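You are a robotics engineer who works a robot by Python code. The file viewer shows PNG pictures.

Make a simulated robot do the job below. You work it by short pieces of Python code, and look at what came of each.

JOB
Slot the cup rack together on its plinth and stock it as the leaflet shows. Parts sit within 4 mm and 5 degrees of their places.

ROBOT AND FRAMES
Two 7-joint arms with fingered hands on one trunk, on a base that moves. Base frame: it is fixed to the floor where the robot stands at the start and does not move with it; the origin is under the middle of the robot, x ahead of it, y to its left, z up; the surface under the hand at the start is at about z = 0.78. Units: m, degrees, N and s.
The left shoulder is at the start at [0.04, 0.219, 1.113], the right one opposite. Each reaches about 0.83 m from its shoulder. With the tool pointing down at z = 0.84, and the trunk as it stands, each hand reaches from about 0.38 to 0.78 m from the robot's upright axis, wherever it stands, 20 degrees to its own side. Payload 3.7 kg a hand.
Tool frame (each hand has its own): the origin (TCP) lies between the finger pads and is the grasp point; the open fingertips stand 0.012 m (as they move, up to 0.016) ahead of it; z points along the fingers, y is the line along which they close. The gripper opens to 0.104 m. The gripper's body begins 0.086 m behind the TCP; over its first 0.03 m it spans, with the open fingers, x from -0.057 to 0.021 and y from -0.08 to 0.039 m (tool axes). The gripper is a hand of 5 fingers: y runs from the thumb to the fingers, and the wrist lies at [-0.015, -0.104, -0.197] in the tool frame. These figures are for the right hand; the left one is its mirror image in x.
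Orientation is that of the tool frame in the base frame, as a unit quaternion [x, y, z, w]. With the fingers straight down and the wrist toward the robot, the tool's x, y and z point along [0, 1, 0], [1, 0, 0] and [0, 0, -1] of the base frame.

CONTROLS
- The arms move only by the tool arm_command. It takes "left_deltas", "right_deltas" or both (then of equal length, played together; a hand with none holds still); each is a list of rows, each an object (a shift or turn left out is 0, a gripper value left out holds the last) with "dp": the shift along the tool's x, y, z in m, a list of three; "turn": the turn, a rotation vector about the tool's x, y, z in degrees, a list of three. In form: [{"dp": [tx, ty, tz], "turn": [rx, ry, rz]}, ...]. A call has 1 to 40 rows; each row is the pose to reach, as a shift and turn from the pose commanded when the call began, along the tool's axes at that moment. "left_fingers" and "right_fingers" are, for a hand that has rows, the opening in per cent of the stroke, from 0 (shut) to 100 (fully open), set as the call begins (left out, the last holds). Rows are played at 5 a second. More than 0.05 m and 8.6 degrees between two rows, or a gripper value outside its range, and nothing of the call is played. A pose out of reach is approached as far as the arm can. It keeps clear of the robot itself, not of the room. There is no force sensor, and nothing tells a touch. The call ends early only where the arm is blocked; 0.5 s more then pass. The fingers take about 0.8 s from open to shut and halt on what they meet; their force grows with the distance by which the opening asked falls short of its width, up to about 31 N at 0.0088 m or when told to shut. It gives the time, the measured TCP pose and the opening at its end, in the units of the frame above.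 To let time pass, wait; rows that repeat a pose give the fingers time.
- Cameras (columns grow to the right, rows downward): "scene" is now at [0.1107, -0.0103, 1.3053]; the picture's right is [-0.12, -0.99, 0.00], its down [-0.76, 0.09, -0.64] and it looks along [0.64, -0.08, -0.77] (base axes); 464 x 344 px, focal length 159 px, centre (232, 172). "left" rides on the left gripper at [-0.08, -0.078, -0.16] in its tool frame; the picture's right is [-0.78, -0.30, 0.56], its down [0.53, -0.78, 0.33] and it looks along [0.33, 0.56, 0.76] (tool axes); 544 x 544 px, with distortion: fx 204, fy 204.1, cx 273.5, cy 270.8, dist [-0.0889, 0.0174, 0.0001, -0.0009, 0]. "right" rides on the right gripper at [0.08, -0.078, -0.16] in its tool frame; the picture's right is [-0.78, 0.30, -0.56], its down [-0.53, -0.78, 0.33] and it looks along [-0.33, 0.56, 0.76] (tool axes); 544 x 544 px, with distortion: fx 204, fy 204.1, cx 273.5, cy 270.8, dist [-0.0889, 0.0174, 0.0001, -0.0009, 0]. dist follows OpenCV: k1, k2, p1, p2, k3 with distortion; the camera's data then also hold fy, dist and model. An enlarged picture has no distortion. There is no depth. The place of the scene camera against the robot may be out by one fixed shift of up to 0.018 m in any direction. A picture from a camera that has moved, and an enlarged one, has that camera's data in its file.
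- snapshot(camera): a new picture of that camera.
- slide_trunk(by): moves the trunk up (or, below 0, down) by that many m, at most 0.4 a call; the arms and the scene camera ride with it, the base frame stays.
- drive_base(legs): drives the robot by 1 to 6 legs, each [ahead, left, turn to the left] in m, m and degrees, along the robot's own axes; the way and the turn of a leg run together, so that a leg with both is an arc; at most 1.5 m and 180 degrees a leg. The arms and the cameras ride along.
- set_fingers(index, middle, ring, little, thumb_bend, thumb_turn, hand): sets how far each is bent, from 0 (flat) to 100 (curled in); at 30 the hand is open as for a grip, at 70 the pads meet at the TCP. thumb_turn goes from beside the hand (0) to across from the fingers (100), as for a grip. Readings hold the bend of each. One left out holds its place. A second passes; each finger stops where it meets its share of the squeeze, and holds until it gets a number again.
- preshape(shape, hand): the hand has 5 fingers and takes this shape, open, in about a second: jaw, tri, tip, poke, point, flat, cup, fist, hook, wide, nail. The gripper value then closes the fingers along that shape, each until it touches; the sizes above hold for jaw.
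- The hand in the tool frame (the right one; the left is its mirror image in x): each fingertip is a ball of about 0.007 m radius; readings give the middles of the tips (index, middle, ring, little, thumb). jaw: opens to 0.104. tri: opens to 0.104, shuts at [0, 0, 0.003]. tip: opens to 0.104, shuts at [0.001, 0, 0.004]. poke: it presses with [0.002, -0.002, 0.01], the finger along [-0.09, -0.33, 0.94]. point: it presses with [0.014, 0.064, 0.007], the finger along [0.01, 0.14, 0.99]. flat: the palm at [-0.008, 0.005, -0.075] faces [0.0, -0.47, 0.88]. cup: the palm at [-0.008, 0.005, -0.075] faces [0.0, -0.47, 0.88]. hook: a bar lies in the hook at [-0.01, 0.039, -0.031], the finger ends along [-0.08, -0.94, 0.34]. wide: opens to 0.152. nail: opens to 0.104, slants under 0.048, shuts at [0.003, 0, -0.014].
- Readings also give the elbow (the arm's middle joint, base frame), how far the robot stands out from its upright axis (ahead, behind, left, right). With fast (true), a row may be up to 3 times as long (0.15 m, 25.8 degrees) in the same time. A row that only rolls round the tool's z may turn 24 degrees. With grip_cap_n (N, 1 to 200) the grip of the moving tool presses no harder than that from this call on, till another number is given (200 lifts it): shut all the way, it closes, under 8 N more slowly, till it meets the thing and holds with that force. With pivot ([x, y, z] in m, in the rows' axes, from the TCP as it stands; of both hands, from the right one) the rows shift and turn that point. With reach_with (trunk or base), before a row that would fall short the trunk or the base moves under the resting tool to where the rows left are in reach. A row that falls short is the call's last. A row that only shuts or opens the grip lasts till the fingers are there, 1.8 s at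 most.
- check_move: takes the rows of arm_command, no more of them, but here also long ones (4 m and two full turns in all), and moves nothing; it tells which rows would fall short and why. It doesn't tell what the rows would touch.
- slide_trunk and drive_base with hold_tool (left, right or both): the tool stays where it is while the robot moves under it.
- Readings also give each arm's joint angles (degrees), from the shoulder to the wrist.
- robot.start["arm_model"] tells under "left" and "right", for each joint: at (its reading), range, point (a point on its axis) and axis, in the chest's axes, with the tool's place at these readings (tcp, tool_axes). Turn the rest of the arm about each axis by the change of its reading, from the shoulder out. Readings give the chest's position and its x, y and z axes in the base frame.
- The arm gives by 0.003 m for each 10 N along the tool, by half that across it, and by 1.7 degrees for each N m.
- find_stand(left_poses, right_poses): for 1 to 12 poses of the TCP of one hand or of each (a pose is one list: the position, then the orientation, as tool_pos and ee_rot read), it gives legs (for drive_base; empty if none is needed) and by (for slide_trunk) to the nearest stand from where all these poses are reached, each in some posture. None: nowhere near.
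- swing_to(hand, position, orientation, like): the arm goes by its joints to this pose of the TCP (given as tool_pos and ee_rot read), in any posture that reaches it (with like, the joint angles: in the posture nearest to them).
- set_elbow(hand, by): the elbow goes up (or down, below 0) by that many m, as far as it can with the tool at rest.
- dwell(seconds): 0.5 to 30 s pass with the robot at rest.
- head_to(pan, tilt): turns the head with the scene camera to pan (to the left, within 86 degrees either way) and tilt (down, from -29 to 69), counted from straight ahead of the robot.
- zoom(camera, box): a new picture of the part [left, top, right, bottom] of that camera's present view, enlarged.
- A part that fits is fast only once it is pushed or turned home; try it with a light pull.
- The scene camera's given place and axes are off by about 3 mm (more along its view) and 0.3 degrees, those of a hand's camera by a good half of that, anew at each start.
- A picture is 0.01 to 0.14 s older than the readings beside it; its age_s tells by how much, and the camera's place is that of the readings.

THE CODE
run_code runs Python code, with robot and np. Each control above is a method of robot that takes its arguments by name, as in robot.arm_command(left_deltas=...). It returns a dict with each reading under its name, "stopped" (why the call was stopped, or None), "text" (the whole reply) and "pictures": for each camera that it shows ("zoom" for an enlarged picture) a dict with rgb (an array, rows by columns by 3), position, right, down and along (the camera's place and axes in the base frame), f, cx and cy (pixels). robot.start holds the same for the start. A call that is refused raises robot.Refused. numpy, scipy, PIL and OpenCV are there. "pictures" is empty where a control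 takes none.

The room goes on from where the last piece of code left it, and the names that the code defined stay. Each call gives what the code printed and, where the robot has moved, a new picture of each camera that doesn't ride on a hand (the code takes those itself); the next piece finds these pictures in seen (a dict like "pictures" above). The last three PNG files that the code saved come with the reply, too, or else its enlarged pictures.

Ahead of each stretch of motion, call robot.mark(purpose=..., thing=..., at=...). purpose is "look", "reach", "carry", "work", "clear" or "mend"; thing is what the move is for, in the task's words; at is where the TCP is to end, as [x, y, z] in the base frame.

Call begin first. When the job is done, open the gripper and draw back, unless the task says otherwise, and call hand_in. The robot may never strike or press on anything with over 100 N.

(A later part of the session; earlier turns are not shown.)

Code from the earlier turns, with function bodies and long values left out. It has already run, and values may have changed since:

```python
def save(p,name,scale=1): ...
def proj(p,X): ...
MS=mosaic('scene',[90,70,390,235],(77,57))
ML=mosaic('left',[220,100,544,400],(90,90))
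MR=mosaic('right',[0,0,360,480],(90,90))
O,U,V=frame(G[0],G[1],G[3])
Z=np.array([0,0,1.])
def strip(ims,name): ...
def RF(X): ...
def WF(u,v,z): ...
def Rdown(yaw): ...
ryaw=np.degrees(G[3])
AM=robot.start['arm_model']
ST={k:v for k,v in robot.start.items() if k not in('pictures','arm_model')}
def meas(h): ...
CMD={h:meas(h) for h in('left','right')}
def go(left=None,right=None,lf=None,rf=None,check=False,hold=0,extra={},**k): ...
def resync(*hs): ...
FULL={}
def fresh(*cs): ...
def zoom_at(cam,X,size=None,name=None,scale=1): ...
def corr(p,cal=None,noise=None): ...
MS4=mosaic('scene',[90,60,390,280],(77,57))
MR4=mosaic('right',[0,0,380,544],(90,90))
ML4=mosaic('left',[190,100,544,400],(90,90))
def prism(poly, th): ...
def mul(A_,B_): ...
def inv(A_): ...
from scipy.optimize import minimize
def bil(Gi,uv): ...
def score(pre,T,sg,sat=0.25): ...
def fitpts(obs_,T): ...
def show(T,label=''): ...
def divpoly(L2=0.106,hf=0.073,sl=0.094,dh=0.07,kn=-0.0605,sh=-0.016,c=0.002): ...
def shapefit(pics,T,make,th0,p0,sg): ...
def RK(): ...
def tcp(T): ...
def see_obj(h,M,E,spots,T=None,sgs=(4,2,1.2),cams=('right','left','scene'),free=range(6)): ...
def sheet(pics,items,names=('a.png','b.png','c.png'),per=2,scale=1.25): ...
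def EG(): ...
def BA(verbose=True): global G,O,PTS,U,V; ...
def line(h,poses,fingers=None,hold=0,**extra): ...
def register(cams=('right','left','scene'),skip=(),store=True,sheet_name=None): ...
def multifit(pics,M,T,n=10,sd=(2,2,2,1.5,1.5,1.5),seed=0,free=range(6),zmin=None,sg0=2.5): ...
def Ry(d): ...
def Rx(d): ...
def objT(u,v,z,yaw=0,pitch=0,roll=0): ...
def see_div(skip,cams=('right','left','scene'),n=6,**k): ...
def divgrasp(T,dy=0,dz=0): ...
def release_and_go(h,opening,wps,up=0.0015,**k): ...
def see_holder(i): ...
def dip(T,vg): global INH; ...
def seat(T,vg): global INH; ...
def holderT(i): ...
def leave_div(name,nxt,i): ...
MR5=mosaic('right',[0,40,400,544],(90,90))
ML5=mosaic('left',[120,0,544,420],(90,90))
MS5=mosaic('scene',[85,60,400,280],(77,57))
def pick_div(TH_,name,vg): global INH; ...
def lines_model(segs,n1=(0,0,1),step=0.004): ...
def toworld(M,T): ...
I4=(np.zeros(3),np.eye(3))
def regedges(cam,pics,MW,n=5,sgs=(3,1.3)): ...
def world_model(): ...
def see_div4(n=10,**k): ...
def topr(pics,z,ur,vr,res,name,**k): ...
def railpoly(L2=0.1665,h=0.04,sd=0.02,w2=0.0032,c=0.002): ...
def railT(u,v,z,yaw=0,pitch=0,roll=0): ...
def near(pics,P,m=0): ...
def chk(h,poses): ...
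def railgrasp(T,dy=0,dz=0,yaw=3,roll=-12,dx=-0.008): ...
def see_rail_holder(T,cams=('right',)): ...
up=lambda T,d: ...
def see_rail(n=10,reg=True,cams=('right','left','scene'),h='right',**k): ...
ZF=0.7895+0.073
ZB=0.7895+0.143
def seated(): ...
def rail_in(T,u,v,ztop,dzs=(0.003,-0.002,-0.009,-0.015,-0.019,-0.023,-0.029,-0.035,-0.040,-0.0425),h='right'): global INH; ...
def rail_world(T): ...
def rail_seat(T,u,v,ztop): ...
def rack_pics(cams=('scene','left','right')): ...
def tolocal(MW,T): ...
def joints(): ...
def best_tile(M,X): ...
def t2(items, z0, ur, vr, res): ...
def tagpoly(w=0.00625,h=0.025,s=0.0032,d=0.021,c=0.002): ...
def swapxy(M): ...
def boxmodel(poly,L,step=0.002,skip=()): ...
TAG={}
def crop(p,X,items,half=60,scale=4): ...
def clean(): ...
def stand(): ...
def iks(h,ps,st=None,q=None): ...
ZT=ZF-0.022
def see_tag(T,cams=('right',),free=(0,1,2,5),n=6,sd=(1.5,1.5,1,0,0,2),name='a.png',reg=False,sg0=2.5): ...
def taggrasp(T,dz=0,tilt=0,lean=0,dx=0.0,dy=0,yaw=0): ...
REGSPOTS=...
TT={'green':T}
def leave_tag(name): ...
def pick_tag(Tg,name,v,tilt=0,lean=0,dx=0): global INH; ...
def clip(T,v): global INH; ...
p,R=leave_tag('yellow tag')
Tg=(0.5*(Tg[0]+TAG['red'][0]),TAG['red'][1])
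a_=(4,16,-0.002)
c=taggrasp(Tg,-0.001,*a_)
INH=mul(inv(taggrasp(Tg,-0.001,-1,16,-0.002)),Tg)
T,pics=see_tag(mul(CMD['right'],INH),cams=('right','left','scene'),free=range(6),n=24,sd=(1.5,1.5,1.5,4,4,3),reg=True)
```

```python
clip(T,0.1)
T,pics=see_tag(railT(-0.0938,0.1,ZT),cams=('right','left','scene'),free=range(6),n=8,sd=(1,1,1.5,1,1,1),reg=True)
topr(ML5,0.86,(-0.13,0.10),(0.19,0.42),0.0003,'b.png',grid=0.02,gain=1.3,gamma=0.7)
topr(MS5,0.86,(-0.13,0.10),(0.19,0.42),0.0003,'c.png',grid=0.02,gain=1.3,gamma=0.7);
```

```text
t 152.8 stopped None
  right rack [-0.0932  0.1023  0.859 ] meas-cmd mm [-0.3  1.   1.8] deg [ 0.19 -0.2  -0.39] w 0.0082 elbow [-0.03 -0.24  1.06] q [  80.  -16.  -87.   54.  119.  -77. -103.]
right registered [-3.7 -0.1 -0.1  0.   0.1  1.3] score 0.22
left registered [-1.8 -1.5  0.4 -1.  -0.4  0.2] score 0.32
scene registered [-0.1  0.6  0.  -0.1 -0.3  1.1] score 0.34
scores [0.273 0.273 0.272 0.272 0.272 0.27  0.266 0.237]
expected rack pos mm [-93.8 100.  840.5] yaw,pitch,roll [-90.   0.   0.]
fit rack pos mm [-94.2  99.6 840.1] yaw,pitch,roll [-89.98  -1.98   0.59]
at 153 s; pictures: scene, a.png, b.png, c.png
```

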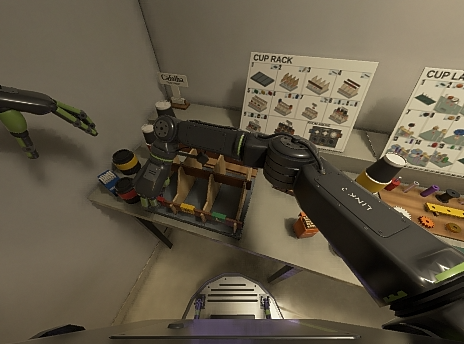

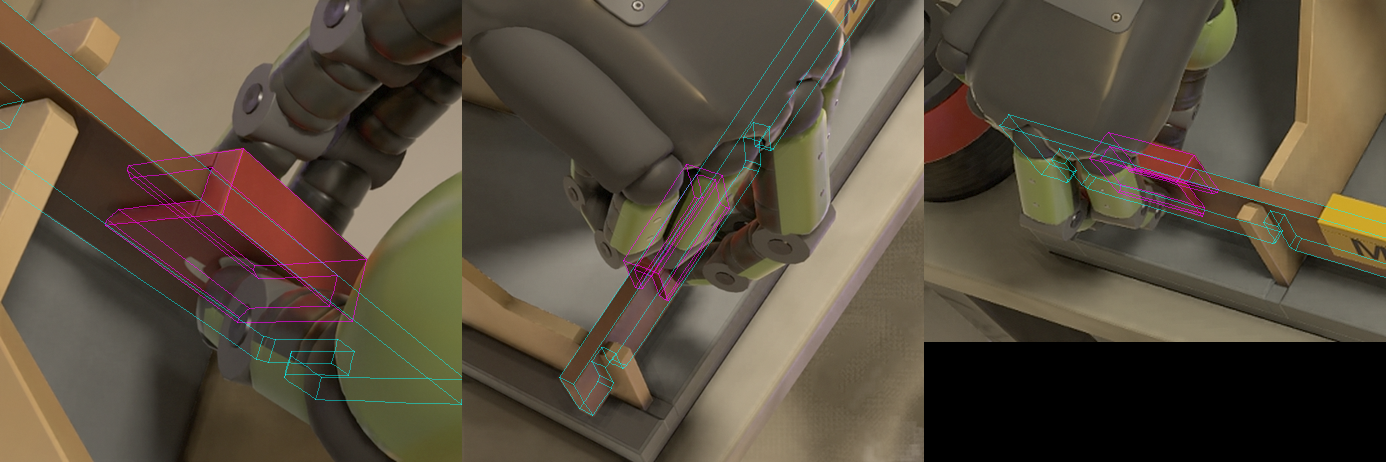

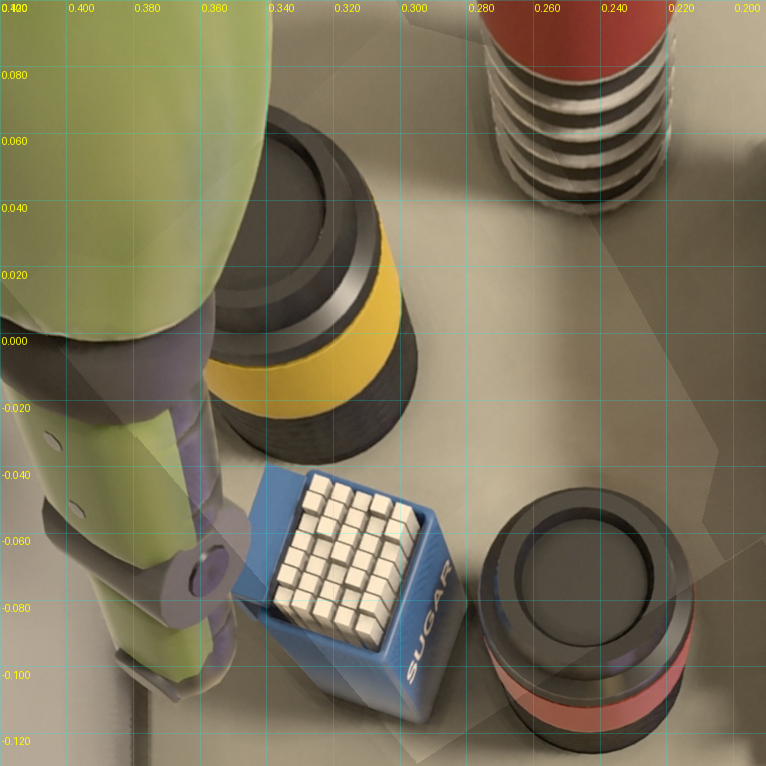

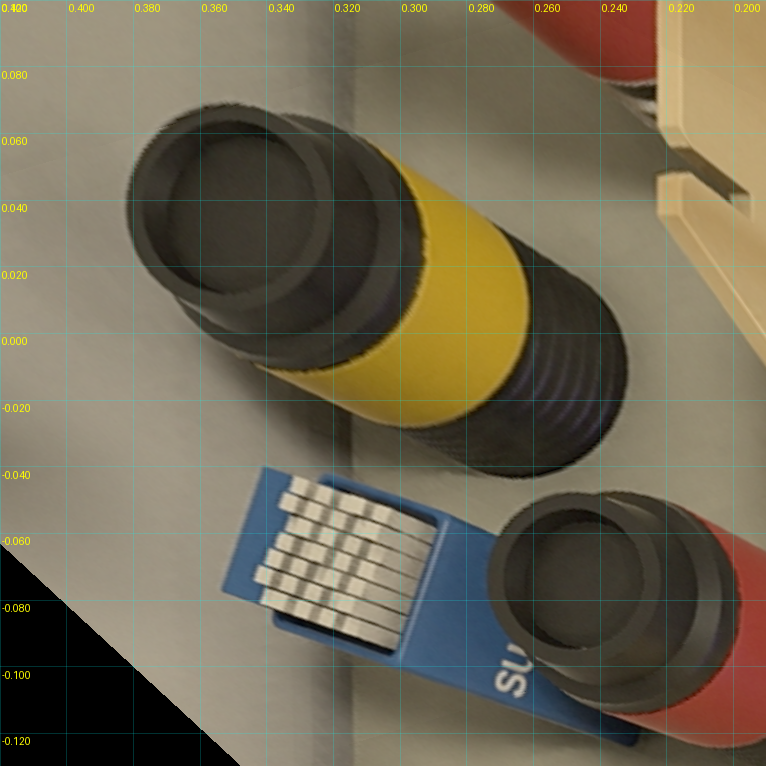

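```python
TT['red']=T
# caddy frame: y toward the hook, origin on the hook's slot centre at the caddy's foot
def cadpoly(b=0.0405,hb=0.075,ht=0.080,lip=0.054,w=0.00625,s=0.0032,d=0.074):
    return np.array([(-s,0),(-s,d),(s,d),(s,lip+.002),(s+.002,lip),(w,lip),(w,ht),(-w,ht),(-w,hb),(-s-b,hb),(-s-b,0)])
def cadmodel(b=0.040,hb=0.075,ht=0.080,lip=0.054,W=0.050):
    s,w=0.0032,0.00625
    hook=np.array([(-w,hb),(-w,ht),(w,ht),(w,lip),(s,lip),(s,hb-0.001)])
    box=np.array([(-s,0),(-s,hb),(-s-b,hb),(-s-b,0)])
    M=np.concatenate([boxmodel(hook,0.040,skip=(5,)),boxmodel(box,W)]); 
    E=np.concatenate([swapxy(prism(hook,0.04)),swapxy(prism(box,W))]); return M,E
MCAD,ECAD=cadmodel()
def cadT(u,v,z,head): return objT(u,v,z,head-90)
CAD={}
for n,T_,Ms in (('orange',cadT(-0.0095,-0.3445,0.780,23.6),(MR,MR4,MS5,MS4,ML5,MS)),('blue',cadT(-0.0605,0.341,0.780,72),(ML5,MS5,MS,MS4,ML4))):
    X=T_[0]+T_[1]@[0,-0.02,0.06]; ps=[best_tile(M,X) for M in Ms]
    CAD[n],sc=multifit(ps,MCAD,T_,n=8,sd=(1.5,1.5,0,0,0,2),free=(0,1,5),sg0=2.5); show(CAD[n],n)
    strip([crop(p,X-Z*0.01,[(ECAD,CAD[n],(0,255,0,150))],110,2) for p in (ps[0],ps[2 if n=='orange' else 1],ps[4 if n=='orange' else 2])],'a.png' if n=='orange' else 'b.png')
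def cadgrasp(T,dz=0,tilt=0,dx=0,dy=0): return mul(T,(np.array([dx,-0.0185+dy,0.067+dz]),Rx(tilt)@Rdown(90)))
ZC=ZB-0.074
s0=stand()
for nm,st in (('here',s0),('up',s0[:3]+(1.22,)),('back',(s0[0]-0.08,s0[1]+0.024,0,1.112)),('square',(s0[0]-0.015,s0[1],-16.8,1.112)),('square up',(s0[0]-0.015,s0[1],-16.8,1.19))):
    print(nm); iks('right',[cadgrasp(CAD['orange'],0.06),cadgrasp(CAD['orange']),cadgrasp(CAD['orange'],0,-8),cadgrasp(cadT(0.047,-0.15,ZC,90),0.04)],st,AM['right']['at'])
    iks('left',[cadgrasp(CAD['blue'],0.08),cadgrasp(CAD['blue']),(WF(-0.03,0.25,1.0),Rdown(ryaw)),cadgrasp(cadT(0.047,0.15,ZC,-90),0.04)],st)
```

```text
scores [0.387 0.387 0.387 0.387 0.387 0.387 0.387 0.386]
orange rack pos mm [  -9.1 -345.1  780. ] yaw,pitch,roll [-66.35   0.     0.  ]
scores [0.27  0.27  0.27  0.27  0.27  0.27  0.269 0.269]
blue rack pos mm [-60.5 340.1 780. ] yaw,pitch,roll [-18.83   0.     0.  ]
here
   [ 116.   74. -117.  135.   76.  -65.   56.] err 0.082 elbow [-0.1  -0.68  1.15] d 0.27 wrist [-0.12 -0.41  1.1 ]
   [ 123.   68. -145.  135.   55.  -48.   70.] err 0.077 elbow [-0.08 -0.67  1.17] d 0.27 wrist [-0.12 -0.41  1.04]
   [ 125.   62. -145.  135.   64.  -51.   71.] err 0.057 elbow [-0.07 -0.65  1.19] d 0.27 wrist [-0.09 -0.4   1.06]
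   [ 120.   42. -118.  112.  119.  -40.  -17.] err 0.000 elbow [-0.01 -0.55  1.23] d 0.37 wrist [ 0.06 -0.27  1.16]
   [  53.   69.  -43.  113.   45. -103.   82.] err 0.000 elbow [-0.39  0.31  1.05] d 0.37 wrist [-0.11  0.23  1.12]
   [ 43.  69. -47. 111.  39. -93.  87.] err 0.000 elbow [-0.4   0.3   1.03] d 0.38 wrist [-0.11  0.23  1.04]
   [ 60.  73. -38. 108.  80. -79.  13.] err 0.000 elbow [-0.4   0.31  1.07] d 0.39 wrist [-0.13  0.27  1.2 ]
   [  75.   37.  -47.   61.  101. -110.  -78.] err 0.000 elbow [-0.21  0.24  1.06] d 0.55 wrist [0.06 0.27 1.16]
up
   [  97.   71. -132.  135.   32.  -49.   80.] err 0.062 elbow [-0.08 -0.67  1.22] d 0.27 wrist [-0.12 -0.41  1.1 ]
   [  81.   68. -133.  141.    2.  -63.   99.] err 0.000 elbow [-0.07 -0.66  1.19] d 0.24 wrist [-0.12 -0.41  1.04]
   [  87.   65. -133.  139.   19.  -61.   93.] err 0.000 elbow [-0.06 -0.65  1.2 ] d 0.25 wrist [-0.09 -0.4   1.06]
   [ 113.   36. -132.  112.  111.  -22.  -17.] err 0.000 elbow [ 0.01 -0.52  1.31] d 0.38 wrist [ 0.06 -0.27  1.16]
   [ 41.  69. -49. 110.  36. -89.  90.] err 0.000 elbow [-0.4   0.3   1.13] d 0.38 wrist [-0.11  0.23  1.12]
   [ 35.  65. -54. 103.  28. -80.  94.] err 0.000 elbow [-0.39  0.29  1.1 ] d 0.41 wrist [-0.11  0.23  1.04]
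   [ 50.  77. -49. 110.  74. -59.  15.] err 0.000 elbow [-0.42  0.31  1.18] d 0.38 wrist [-0.13  0.27  1.2 ]
   [ 67.  39. -56.  61. 102. -97. -87.] err 0.000 elbow [-0.23  0.24  1.13] d 0.55 wrist [0.06 0.27 1.16]
back
   [ 93.  78. -96. 140.  56. -68.  62.] err 0.000 elbow [-0.19 -0.69  1.12] d 0.25 wrist [-0.12 -0.41  1.1 ]
   [  85.   77. -102.  138.   42.  -62.   68.] err 0.000 elbow [-0.19 -0.69  1.1 ] d 0.26 wrist [-0.12 -0.41  1.04]
   [  88.   73. -101.  133.   55.  -66.   62.] err 0.000 elbow [-0.17 -0.68  1.1 ] d 0.28 wrist [-0.09 -0.4   1.06]
   [ 96.  41. -89.  92. 109. -61. -25.] err 0.000 elbow [-0.07 -0.54  1.14] d 0.45 wrist [ 0.06 -0.27  1.16]
   [  62.   54.  -49.   95.   37. -103.   76.] err 0.000 elbow [-0.39  0.29  1.03] d 0.44 wrist [-0.11  0.23  1.12]
   [ 54.  54. -51.  94.  33. -94.  81.] err 0.000 elbow [-0.4   0.28  1.01] d 0.45 wrist [-0.11  0.23  1.04]
   [ 70.  57. -45.  92.  73. -81.  10.] err 0.000 elbow [-0.39  0.3   1.06] d 0.45 wrist [-0.13  0.27  1.2 ]
   [  91.   16.  -55.   14.   93. -109. -102.] err 0.006 elbow [-0.21  0.15  1.13] d 0.61 wrist [0.06 0.27 1.16]
square
   [ 93.  56. -95. 141.  55. -71.  69.] err 0.000 elbow [-0.16 -0.7   1.12] d 0.24 wrist [-0.12 -0.41  1.1 ]
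   [  84.   55. -101.  139.   40.  -67.   72.] err 0.000 elbow [-0.16 -0.7   1.09] d 0.25 wrist [-0.12 -0.41  1.04]
   [  87.   51. -100.  134.   53.  -69.   67.] err 0.000 elbow [-0.14 -0.68  1.1 ] d 0.28 wrist [-0.09 -0.4   1.06]
   [ 95.  21. -87.  92. 108. -60. -22.] err 0.000 elbow [-0.05 -0.54  1.14] d 0.45 wrist [ 0.06 -0.27  1.16]
   [ 37. 108. -45. 120.  61. -79.  97.] err 0.000 elbow [-0.39  0.3   1.19] d 0.34 wrist [-0.11  0.23  1.12]
   [ 32. 102. -54. 119.  50. -72. 106.] err 0.000 elbow [-0.37  0.3   1.16] d 0.34 wrist [-0.11  0.23  1.04]
   [ 38. 118. -40. 115. 105. -46.   8.] err 0.000 elbow [-0.43  0.28  1.23] d 0.36 wrist [-0.13  0.27  1.2 ]
   [  60.   62.  -33.   76.  107. -108.  -73.] err 0.000 elbow [-0.21  0.26  1.05] d 0.51 wrist [0.06 0.27 1.16]
square up
   [  82.   54. -103.  138.   36.  -66.   73.] err 0.000 elbow [-0.16 -0.69  1.16] d 0.26 wrist [-0.12 -0.41  1.1 ]
   [  74.   52. -107.  133.   24.  -62.   76.] err 0.000 elbow [-0.16 -0.69  1.13] d 0.28 wrist [-0.12 -0.41  1.04]
   [  78.   49. -107.  129.   39.  -63.   71.] err 0.000 elbow [-0.14 -0.67  1.14] d 0.30 wrist [-0.09 -0.4   1.06]
   [ 92.  21. -98.  92. 107. -48. -26.] err 0.000 elbow [-0.05 -0.54  1.2 ] d 0.45 wrist [ 0.06 -0.27  1.16]
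   [ 39. 102. -60. 119.  49. -74. 105.] err 0.000 elbow [-0.38  0.3   1.23] d 0.34 wrist [-0.11  0.23  1.12]
   [ 34.  94. -67. 114.  39. -68. 113.] err 0.000 elbow [-0.35  0.31  1.2 ] d 0.37 wrist [-0.11  0.23  1.04]
   [ 25. 118. -46. 117.  98. -27.  13.] err 0.000 elbow [-0.4   0.28  1.32] d 0.35 wrist [-0.13  0.27  1.2 ]
   [ 53.  64. -40.  76. 109. -97. -81.] err 0.000 elbow [-0.23  0.27  1.11] d 0.50 wrist [0.06 0.27 1.16]
at 153 s; pictures: a.png, b.png
```

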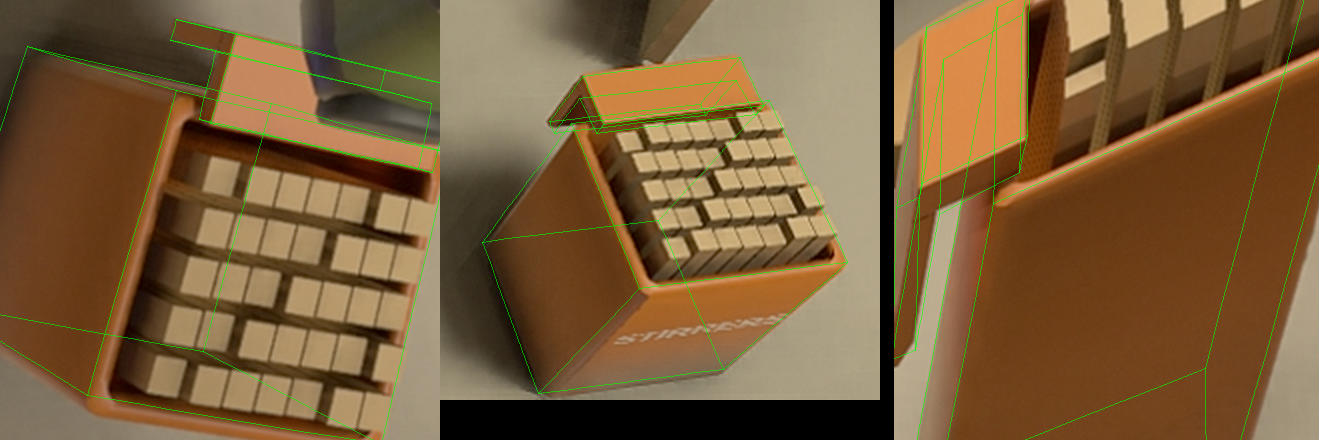

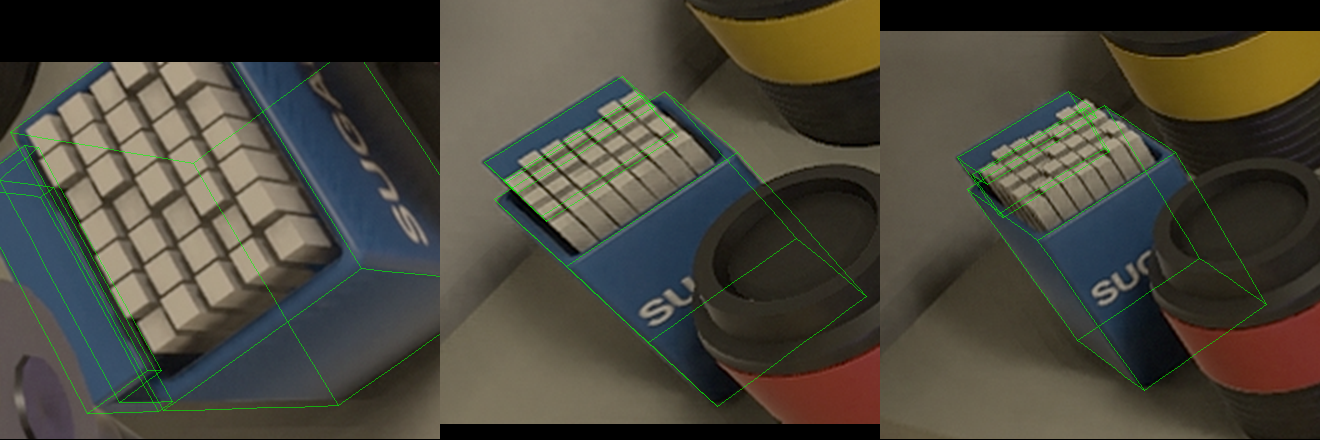

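```python
fresh('scene','left','right')
save(FULL['scene'],'s.png',2.5); save(FULL['left'],'l.png',2); save(FULL['right'],'r.png',2)
print({k:v for k,v in ST.items() if k!='text'})
```

```text
{'stopped': None, 't': 152.8, 'left_tool_pos': [0.5335, 0.3604, 1.0501], 'left_ee_rot': [0.923, 0.385, 0.0, -0.001], 'left_gripper_width': 0.1036, 'left_shape': 'jaw', 'left_bend': [30.0, 30.0, 30.0, 30.0, 30.0, 97.0], 'left_fingertips': [[-0.0053, 0.0579, 0.0029], [0.0109, 0.0591, 0.0039], [0.0281, 0.0609, -0.0006], [0.0426, 0.0574, -0.019], [0.0003, -0.0591, 0.0027]], 'left_joint angles': [62.1, 81.5, -31.8, 100.4, 107.5, -87.2, -23.6], 'left_elbow': [0.2222, 0.4958, 1.0998], 'right_tool_pos': [0.492, 0.1993, 0.859], 'right_ee_rot': [-0.577, 0.803, 0.096, 0.115], 'right_gripper_width': 0.0082, 'right_shape': 'tri', 'right_bend': [67.0, 68.0, 100.0, 100.0, 66.0, 100.0], 'right_fingertips': [[0.0087, 0.01, 0.0035], [-0.0085, 0.0116, 0.0043], [-0.0246, -0.004, -0.0662], [-0.0374, -0.0055, -0.0696], [-0.0002, -0.0121, 0.003]], 'right_joint angles': [80.1, -16.1, -87.2, 53.5, 119.1, -76.7, -103.1], 'right_elbow': [0.4582, -0.1449, 1.0617], 'trunk travel left (down, up)': [-0.35, 0.121], 'robot x, y, heading': [0.1228, -0.0335, 0.1], 'stands out': [0.519, 0.375, 0.597, 0.283], 'chest position': [0.1254, -0.031, 1.1105], 'chest axes': [[1.0, 0.0, -0.0013], [0.0, 1.0, -0.0027], [0.0013, 0.0027, 1.0]], 'head pan, tilt': [0.0, 49.9], "left joints allow a turn about the tool's z of": [60.0, -90.0], "right joints allow a turn about the tool's z of": [60.0, -10.0]}
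at 153 s; pictures: s.png, l.png, r.png
```

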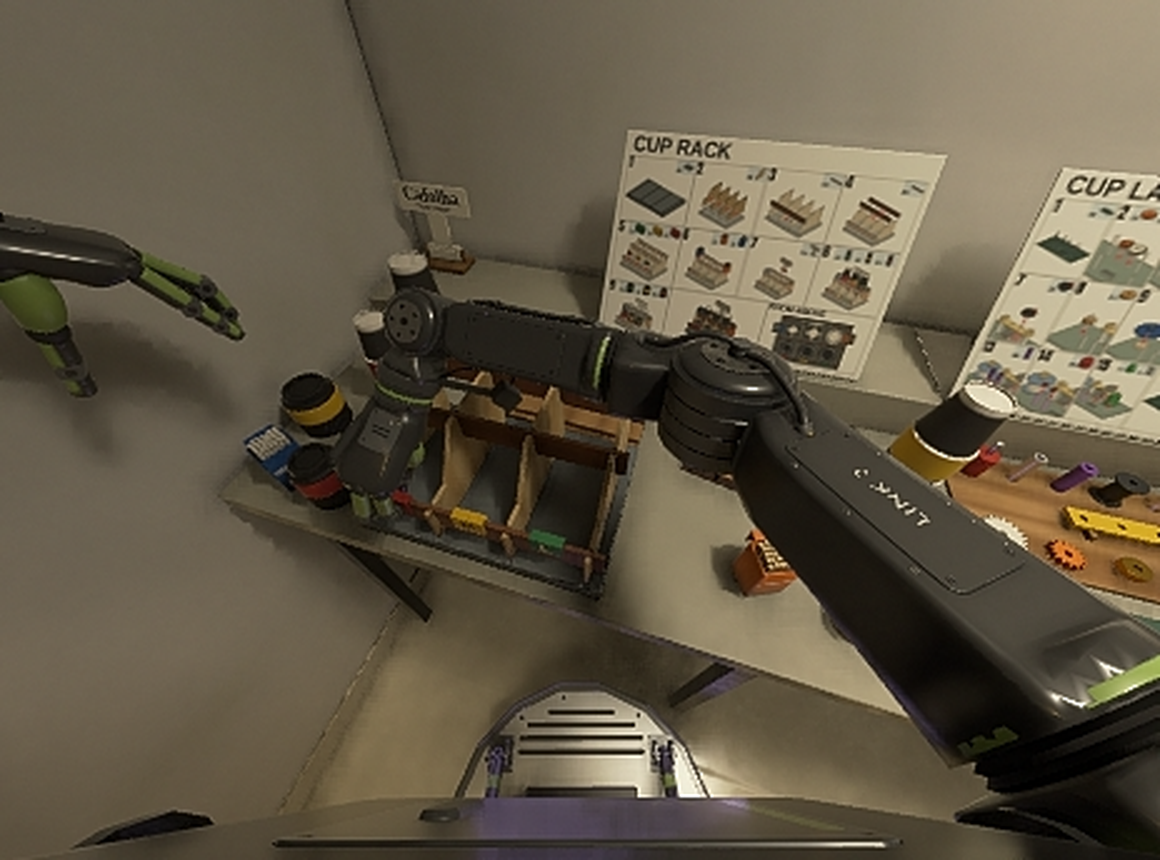

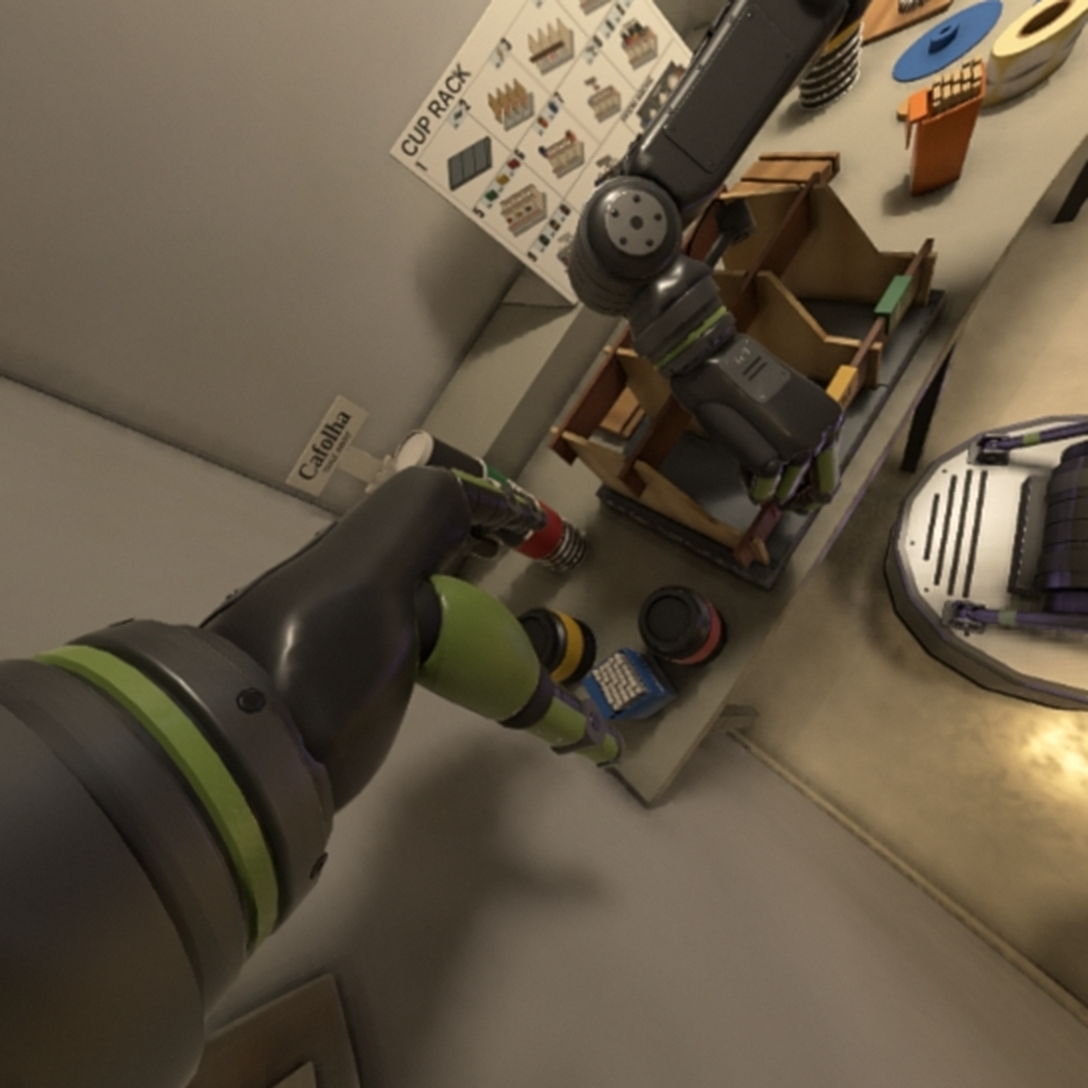

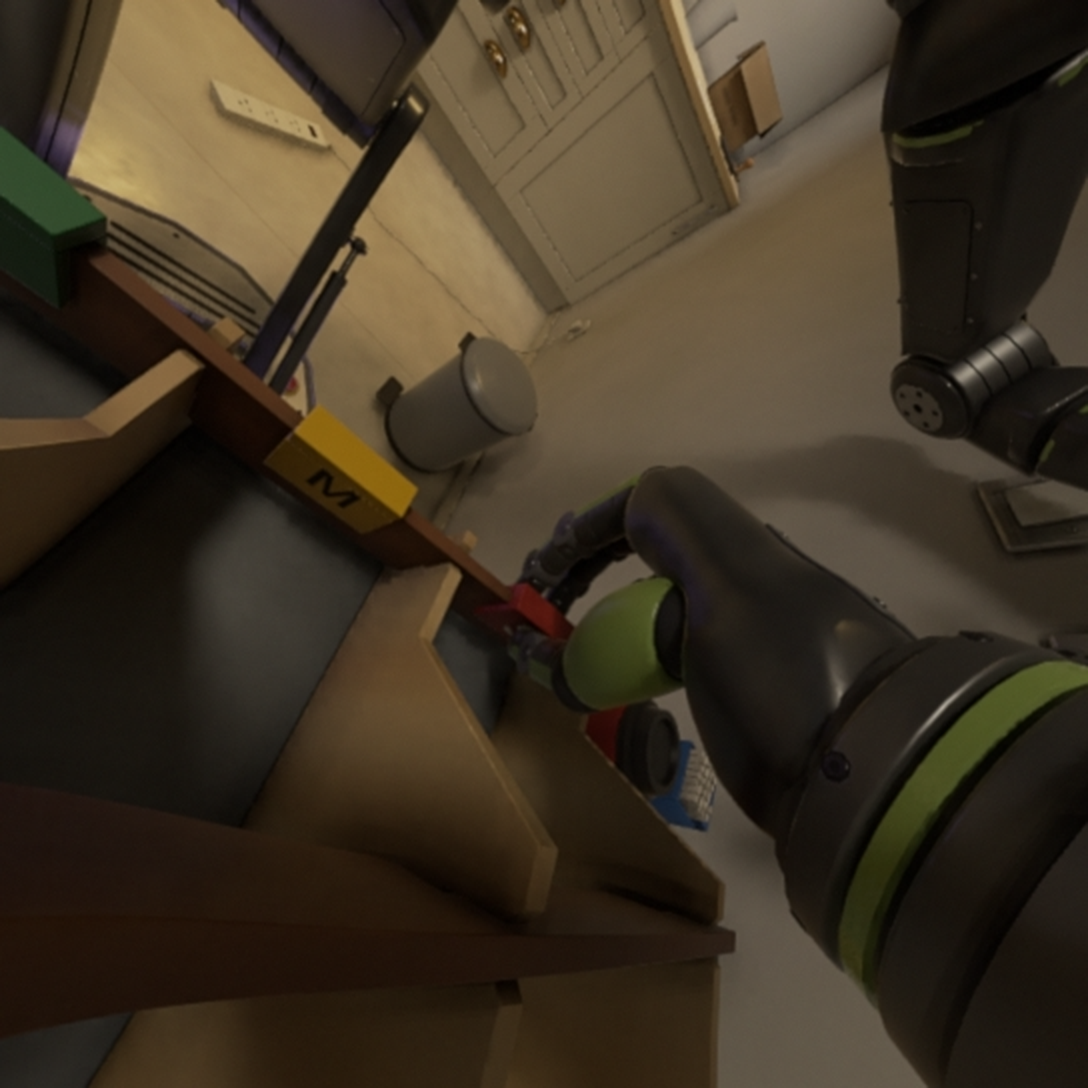

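```python
leave_tag('red tag')
fresh('scene','left','right')
print(TT)
```

```text
t 154.1 stopped None
  right rack [-0.0949  0.1017  0.8958] meas-cmd mm [-2.   0.4  0.6] deg [ 0.03 -0.17 -0.39] w 0.0277 elbow [-0.02 -0.24  1.08] q [  83.  -16.  -84.   55.  120.  -79. -100.]
{'green': (array([0.4332, 0.007 , 0.8401]), array([[-0.2912,  0.9566,  0.0148],
       [-0.9566, -0.2909, -0.0168],
       [-0.0118, -0.0191,  0.9997]])), 'yellow': (array([0.4614, 0.1012, 0.8406]), array([[-0.2779,  0.9606,  0.0103],
       [-0.9606, -0.2778, -0.0052],
       [-0.0022, -0.0114,  0.9999]])), 'red': (array([0.4903, 0.197 , 0.8401]), array([[-0.2887,  0.9574,  0.0001],
       [-0.9568, -0.2885,  0.0361],
       [ 0.0346,  0.0103,  0.9993]]))}
at 154 s; pictures: scene
```

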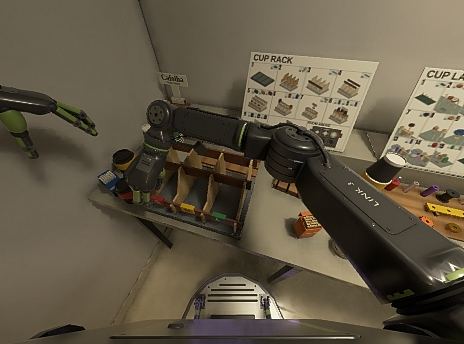

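```python
print(REGSPOTS)
T2,pics=see_tag(railT(-0.0938,0.1,ZF-0.0215),cams=('right','left'),reg=True)
p=zoom_at('left',WF(-0.04,0.30,0.84),150); save(p,'b.png',2)
p=zoom_at('scene',WF(-0.04,0.30,0.84),70); save(p,'c.png',2)
```

```text
[(array([0.4895, 0.1454, 0.85  ]), 110), (array([0.4606, 0.0496, 0.85  ]), 110), (array([ 0.4317, -0.0461,  0.85  ]), 110), (array([0.5806, 0.1701, 0.92  ]), 120), (array([ 0.5227, -0.0214,  0.92  ]), 120)]
right registered [-3.  -1.  -1.4 -0.3  0.2  1.3] score 0.26
left registered [-1.2 -2.   1.3 -1.7  0.4  0.3] score 0.31
scores [0.346 0.346 0.346 0.345 0.342 0.257]
expected rack pos mm [-93.8 100.  841. ] yaw,pitch,roll [-90.   0.   0.]
fit rack pos mm [-94.1 100.1 840.6] yaw,pitch,roll [-89.57   0.     0.  ]
at 154 s; pictures: a.png, b.png, c.png
```

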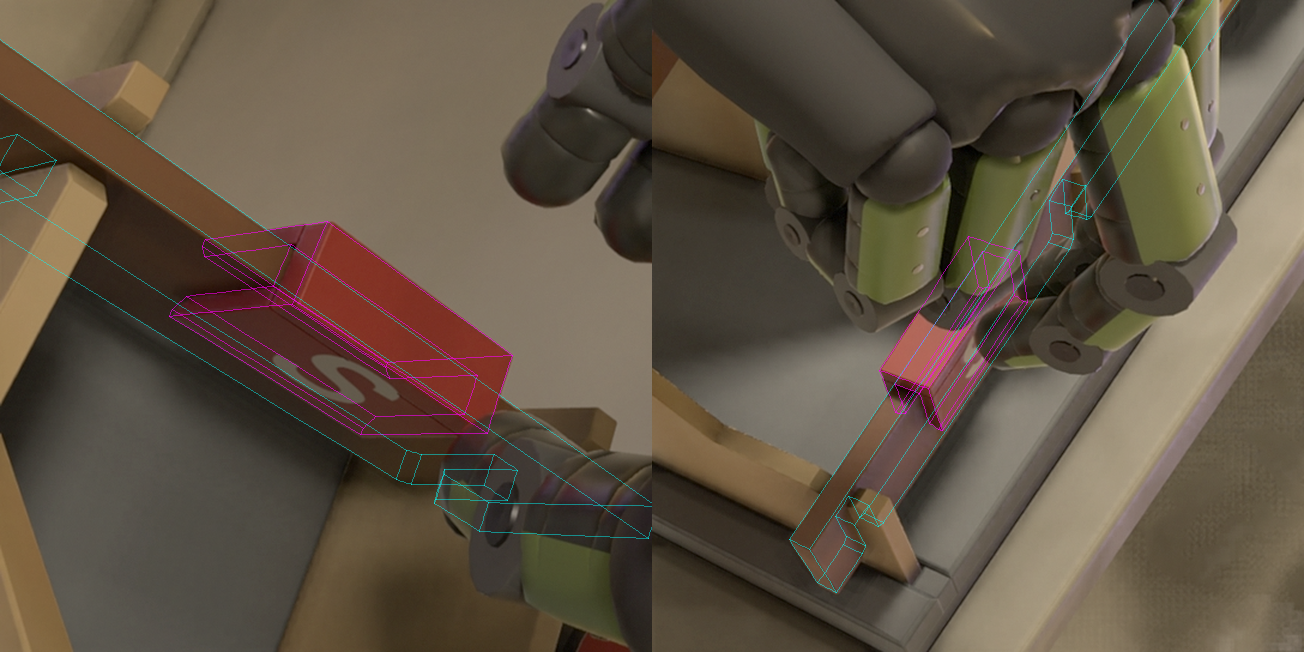

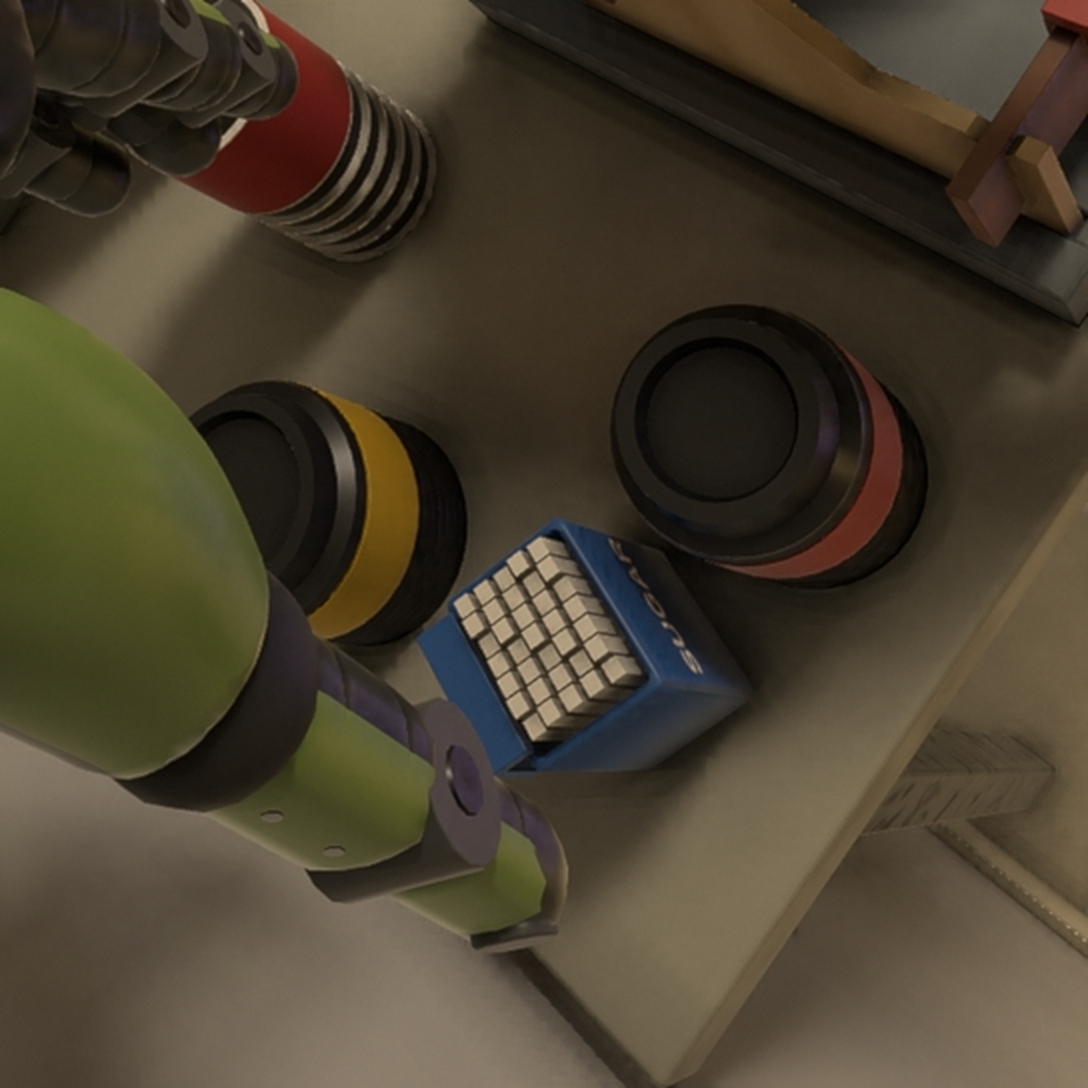

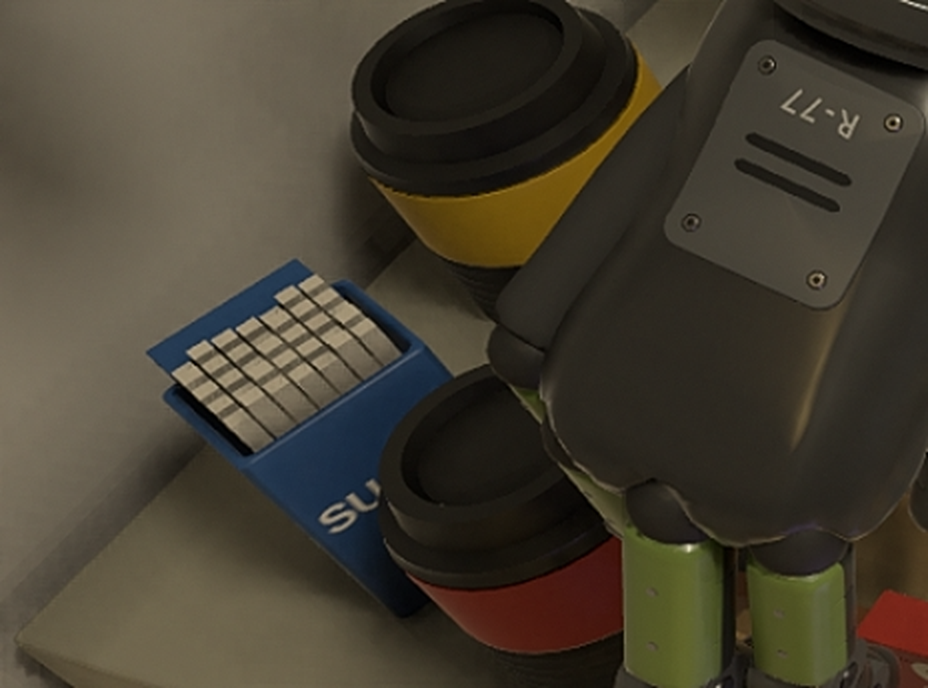

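```python
TT['red']=T2
def circE(r,z,n=48):
    a=np.linspace(0,2*np.pi,n+1); P=np.stack([r*np.cos(a),r*np.sin(a),np.full(n+1,z)],1); return np.stack([P[:-1],P[1:]],1)
def circM(r,z,n=60,up_=True):
    a=(np.arange(n)+.5)/n*2*np.pi; c,s=np.cos(a),np.sin(a); o=np.zeros(n)
    return np.stack([r*c,r*s,o+z,-s,c,o,c,s,o,*( (o,o,o+1) if up_ else (c,s,o))],1)
PL=zoom_at('left',WF(-0.04,0.30,0.84),150); PS=zoom_at('scene',WF(-0.04,0.30,0.84),70); PR=zoom_at('right',WF(-0.06,0.28,0.84),120)
Tr=objT(-0.075,0.244,0.78); Ty=objT(0.03,0.343,0.78)
Er=np.concatenate([circE(0.0275,0.08),circE(0.035,0.07),circE(0.035,0)]); Ey=np.concatenate([circE(0.032,0.09),circE(0.04,0.08),circE(0.04,0)])
it=[(Er,Tr,(255,0,255,150)),(Ey,Ty,(0,255,255,150)),(ECAD,CAD['blue'],(255,255,0,150))]
views=[PL,PS,PR]+[best_tile(M,WF(-0.075,0.244,0.84)) for M in (MS,ML,MR,ML4,MR4,ML5,MR5)]
sheet(views[:6],it)
print([ (np.round(RF(corr(p)['position']),2)) for p in views])
```

```text
[array([-0.21,  0.23,  1.21]), array([-0.27, -0.19,  1.29]), array([-0.02, -0.02,  1.02]), array([-0.4, -0.2,  1.3]), array([-0.11,  0.06,  1.2 ]), array([-0.08, -0.17,  1.25]), array([-0.12,  0.06,  1.21]), array([ 0.05, -0.17,  1.25]), array([-0.21,  0.23,  1.21]), array([ 0.09, -0.47,  1.11])]
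at 154 s; pictures: a.png, b.png, c.png
```

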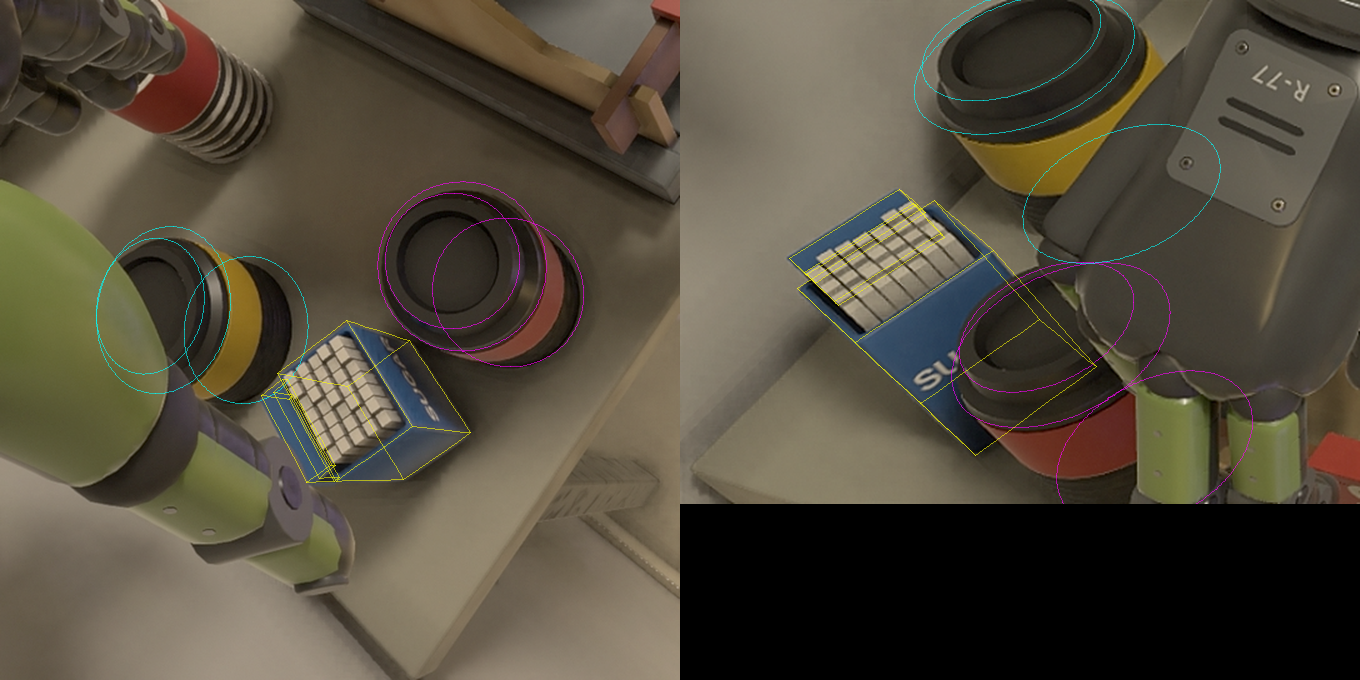

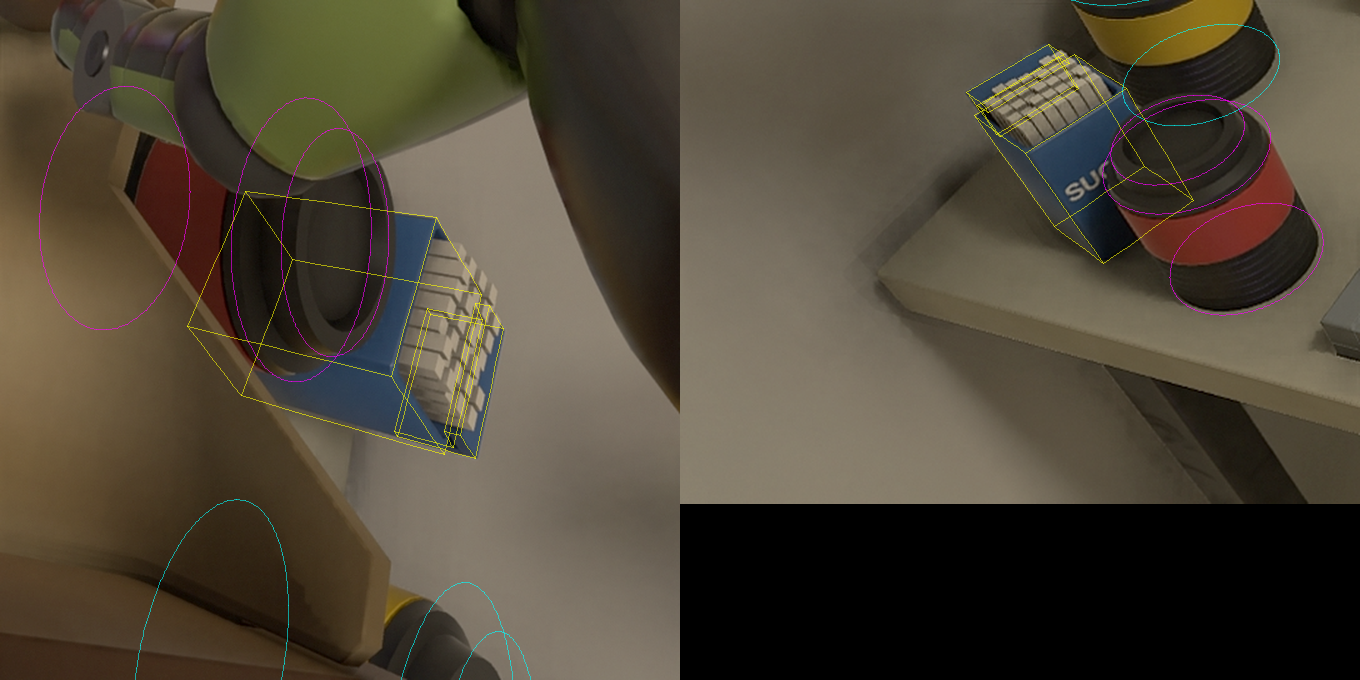

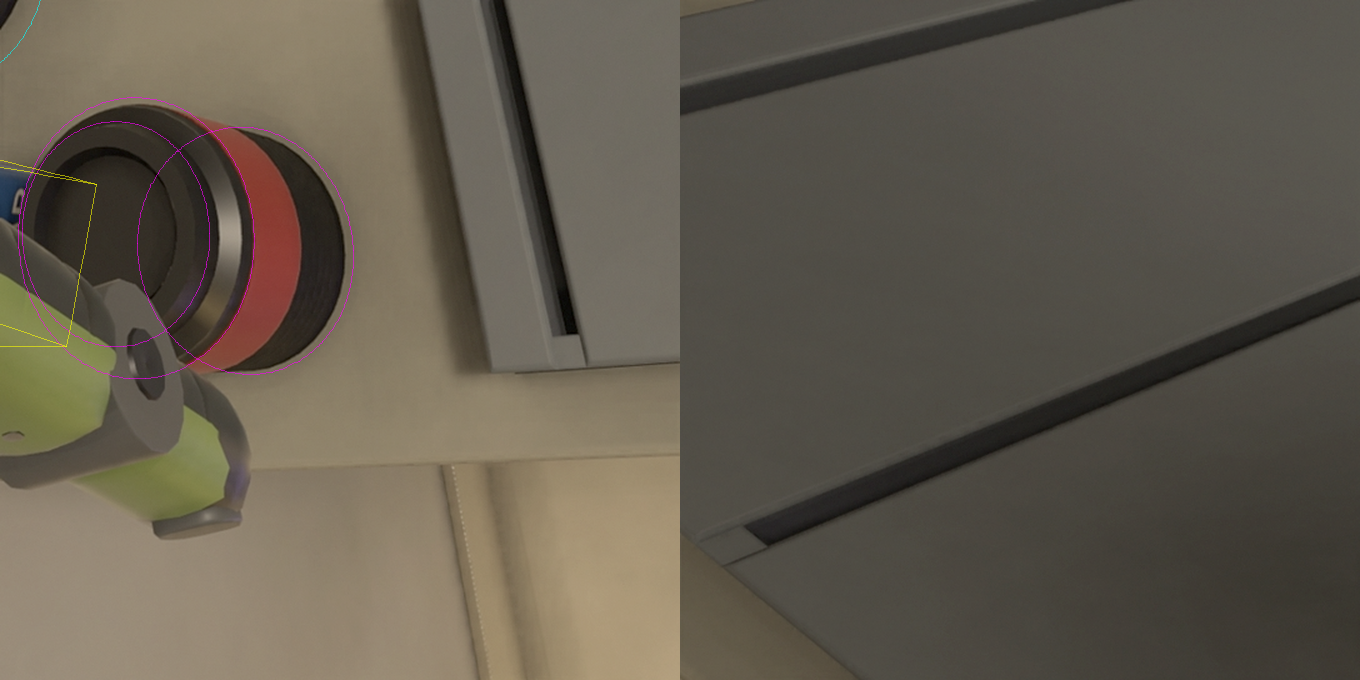

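```python
def fitrev(pics,x0,build,sd,n=8,sgs=(3,1.3),seed=0):
    # x: u,v then shape numbers (m); build(x)-> list of (r,z,top?) circles above the foot
    rng=np.random.default_rng(seed); res=[]; x0=np.array(x0,float); sd=np.array(sd,float)
    def model(x): return toworld(np.concatenate([circM(r,z,72,t) for r,z,t in build(x)]),(WF(x[0],x[1],0.0),np.eye(3)))
    for i in range(n):
        x=x0+rng.normal(size=len(x0))*sd*(i>0)
        for sg in sgs:
            M=model(x); pre=[]
            for p in pics:
                q=corr(p); vd=q['position']-M[:,:3]; vd/=np.linalg.norm(vd,axis=1)[:,None]
                vis=(np.sum(vd*M[:,6:9],1)>0.05)|(np.sum(vd*M[:,9:12],1)>0.05); uv=proj(q,M[:,:3]); H,W=p['rgb'].shape[:2]
                vis&=(uv[:,0]>8)&(uv[:,0]<W-8)&(uv[:,1]>8)&(uv[:,1]<H-8)
                if not vis.any(): continue
                t=proj(q,M[:,:3]+1e-3*M[:,3:6])-uv; t/=np.linalg.norm(t,axis=1)[:,None]+1e-9
                pre.append((p,q,vis,np.stack([-t[:,1],t[:,0]],1)[vis]))
            def f(y):
                M=model(x+y*1e-3*(sd>0)); return -score([(p,q,M[vis,:3],n_) for p,q,vis,n_ in pre],I4,sg)
            r_=minimize(f,np.zeros(len(x)),method='BFGS',options=dict(eps=0.03,maxiter=40)); x=x+r_.x*1e-3*(sd>0)
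        res.append((-r_.fun/sum(len(a[3]) for a in pre),x))
    res.sort(key=lambda a:-a[0]); print('scores',np.round([a[0] for a in res],3)); print('best',np.round(res[0][1]*1000,1)); return res[0][1]
def revE(x,build): return (np.concatenate([circE(r,z) for r,z,t in build(x)]),(WF(x[0],x[1],0.0),np.eye(3)),(255,0,255,140))
lidb=lambda x:[(x[2]-x[7],x[3],True),(x[2],x[3],True),(x[4],x[5],False),(x[4],x[6],False),(x[4]-0.0004,0.780,False)]
vr=[views[i] for i in (0,1,2,3,4)]
LID={}
LID['red']=fitrev(vr,[-0.076,0.245,0.027,0.862,0.034,0.848,0.815,0.0055],lidb,[.001,.001,.001,.002,.001,.002,.002,.001],n=6)
vy=[PL,PS]+[best_tile(M,WF(0.03,0.34,0.84)) for M in (MS,ML,ML4,MS4)]
LID['yellow']=fitrev(vy,[0.031,0.340,0.030,0.868,0.038,0.853,0.818,0.006],lidb,[.001,.001,.001,.002,.001,.002,.002,.001],n=6)
it=[revE(LID[k],lidb) for k in LID]
sheet([vr[0],vr[1],vr[2],vr[4],vy[2],vy[3]],it)
```

```text
scores [0.406 0.406 0.406 0.406 0.406 0.406]
best [-75.  245.5  25.8 862.2  34.3 844.7 814.1   4.8]
scores [0.472 0.472 0.472 0.472 0.472 0.472]
best [ 36.  348.   30.7 862.5  38.7 845.  814.   -0.1]
at 154 s; pictures: a.png, b.png, c.png
```

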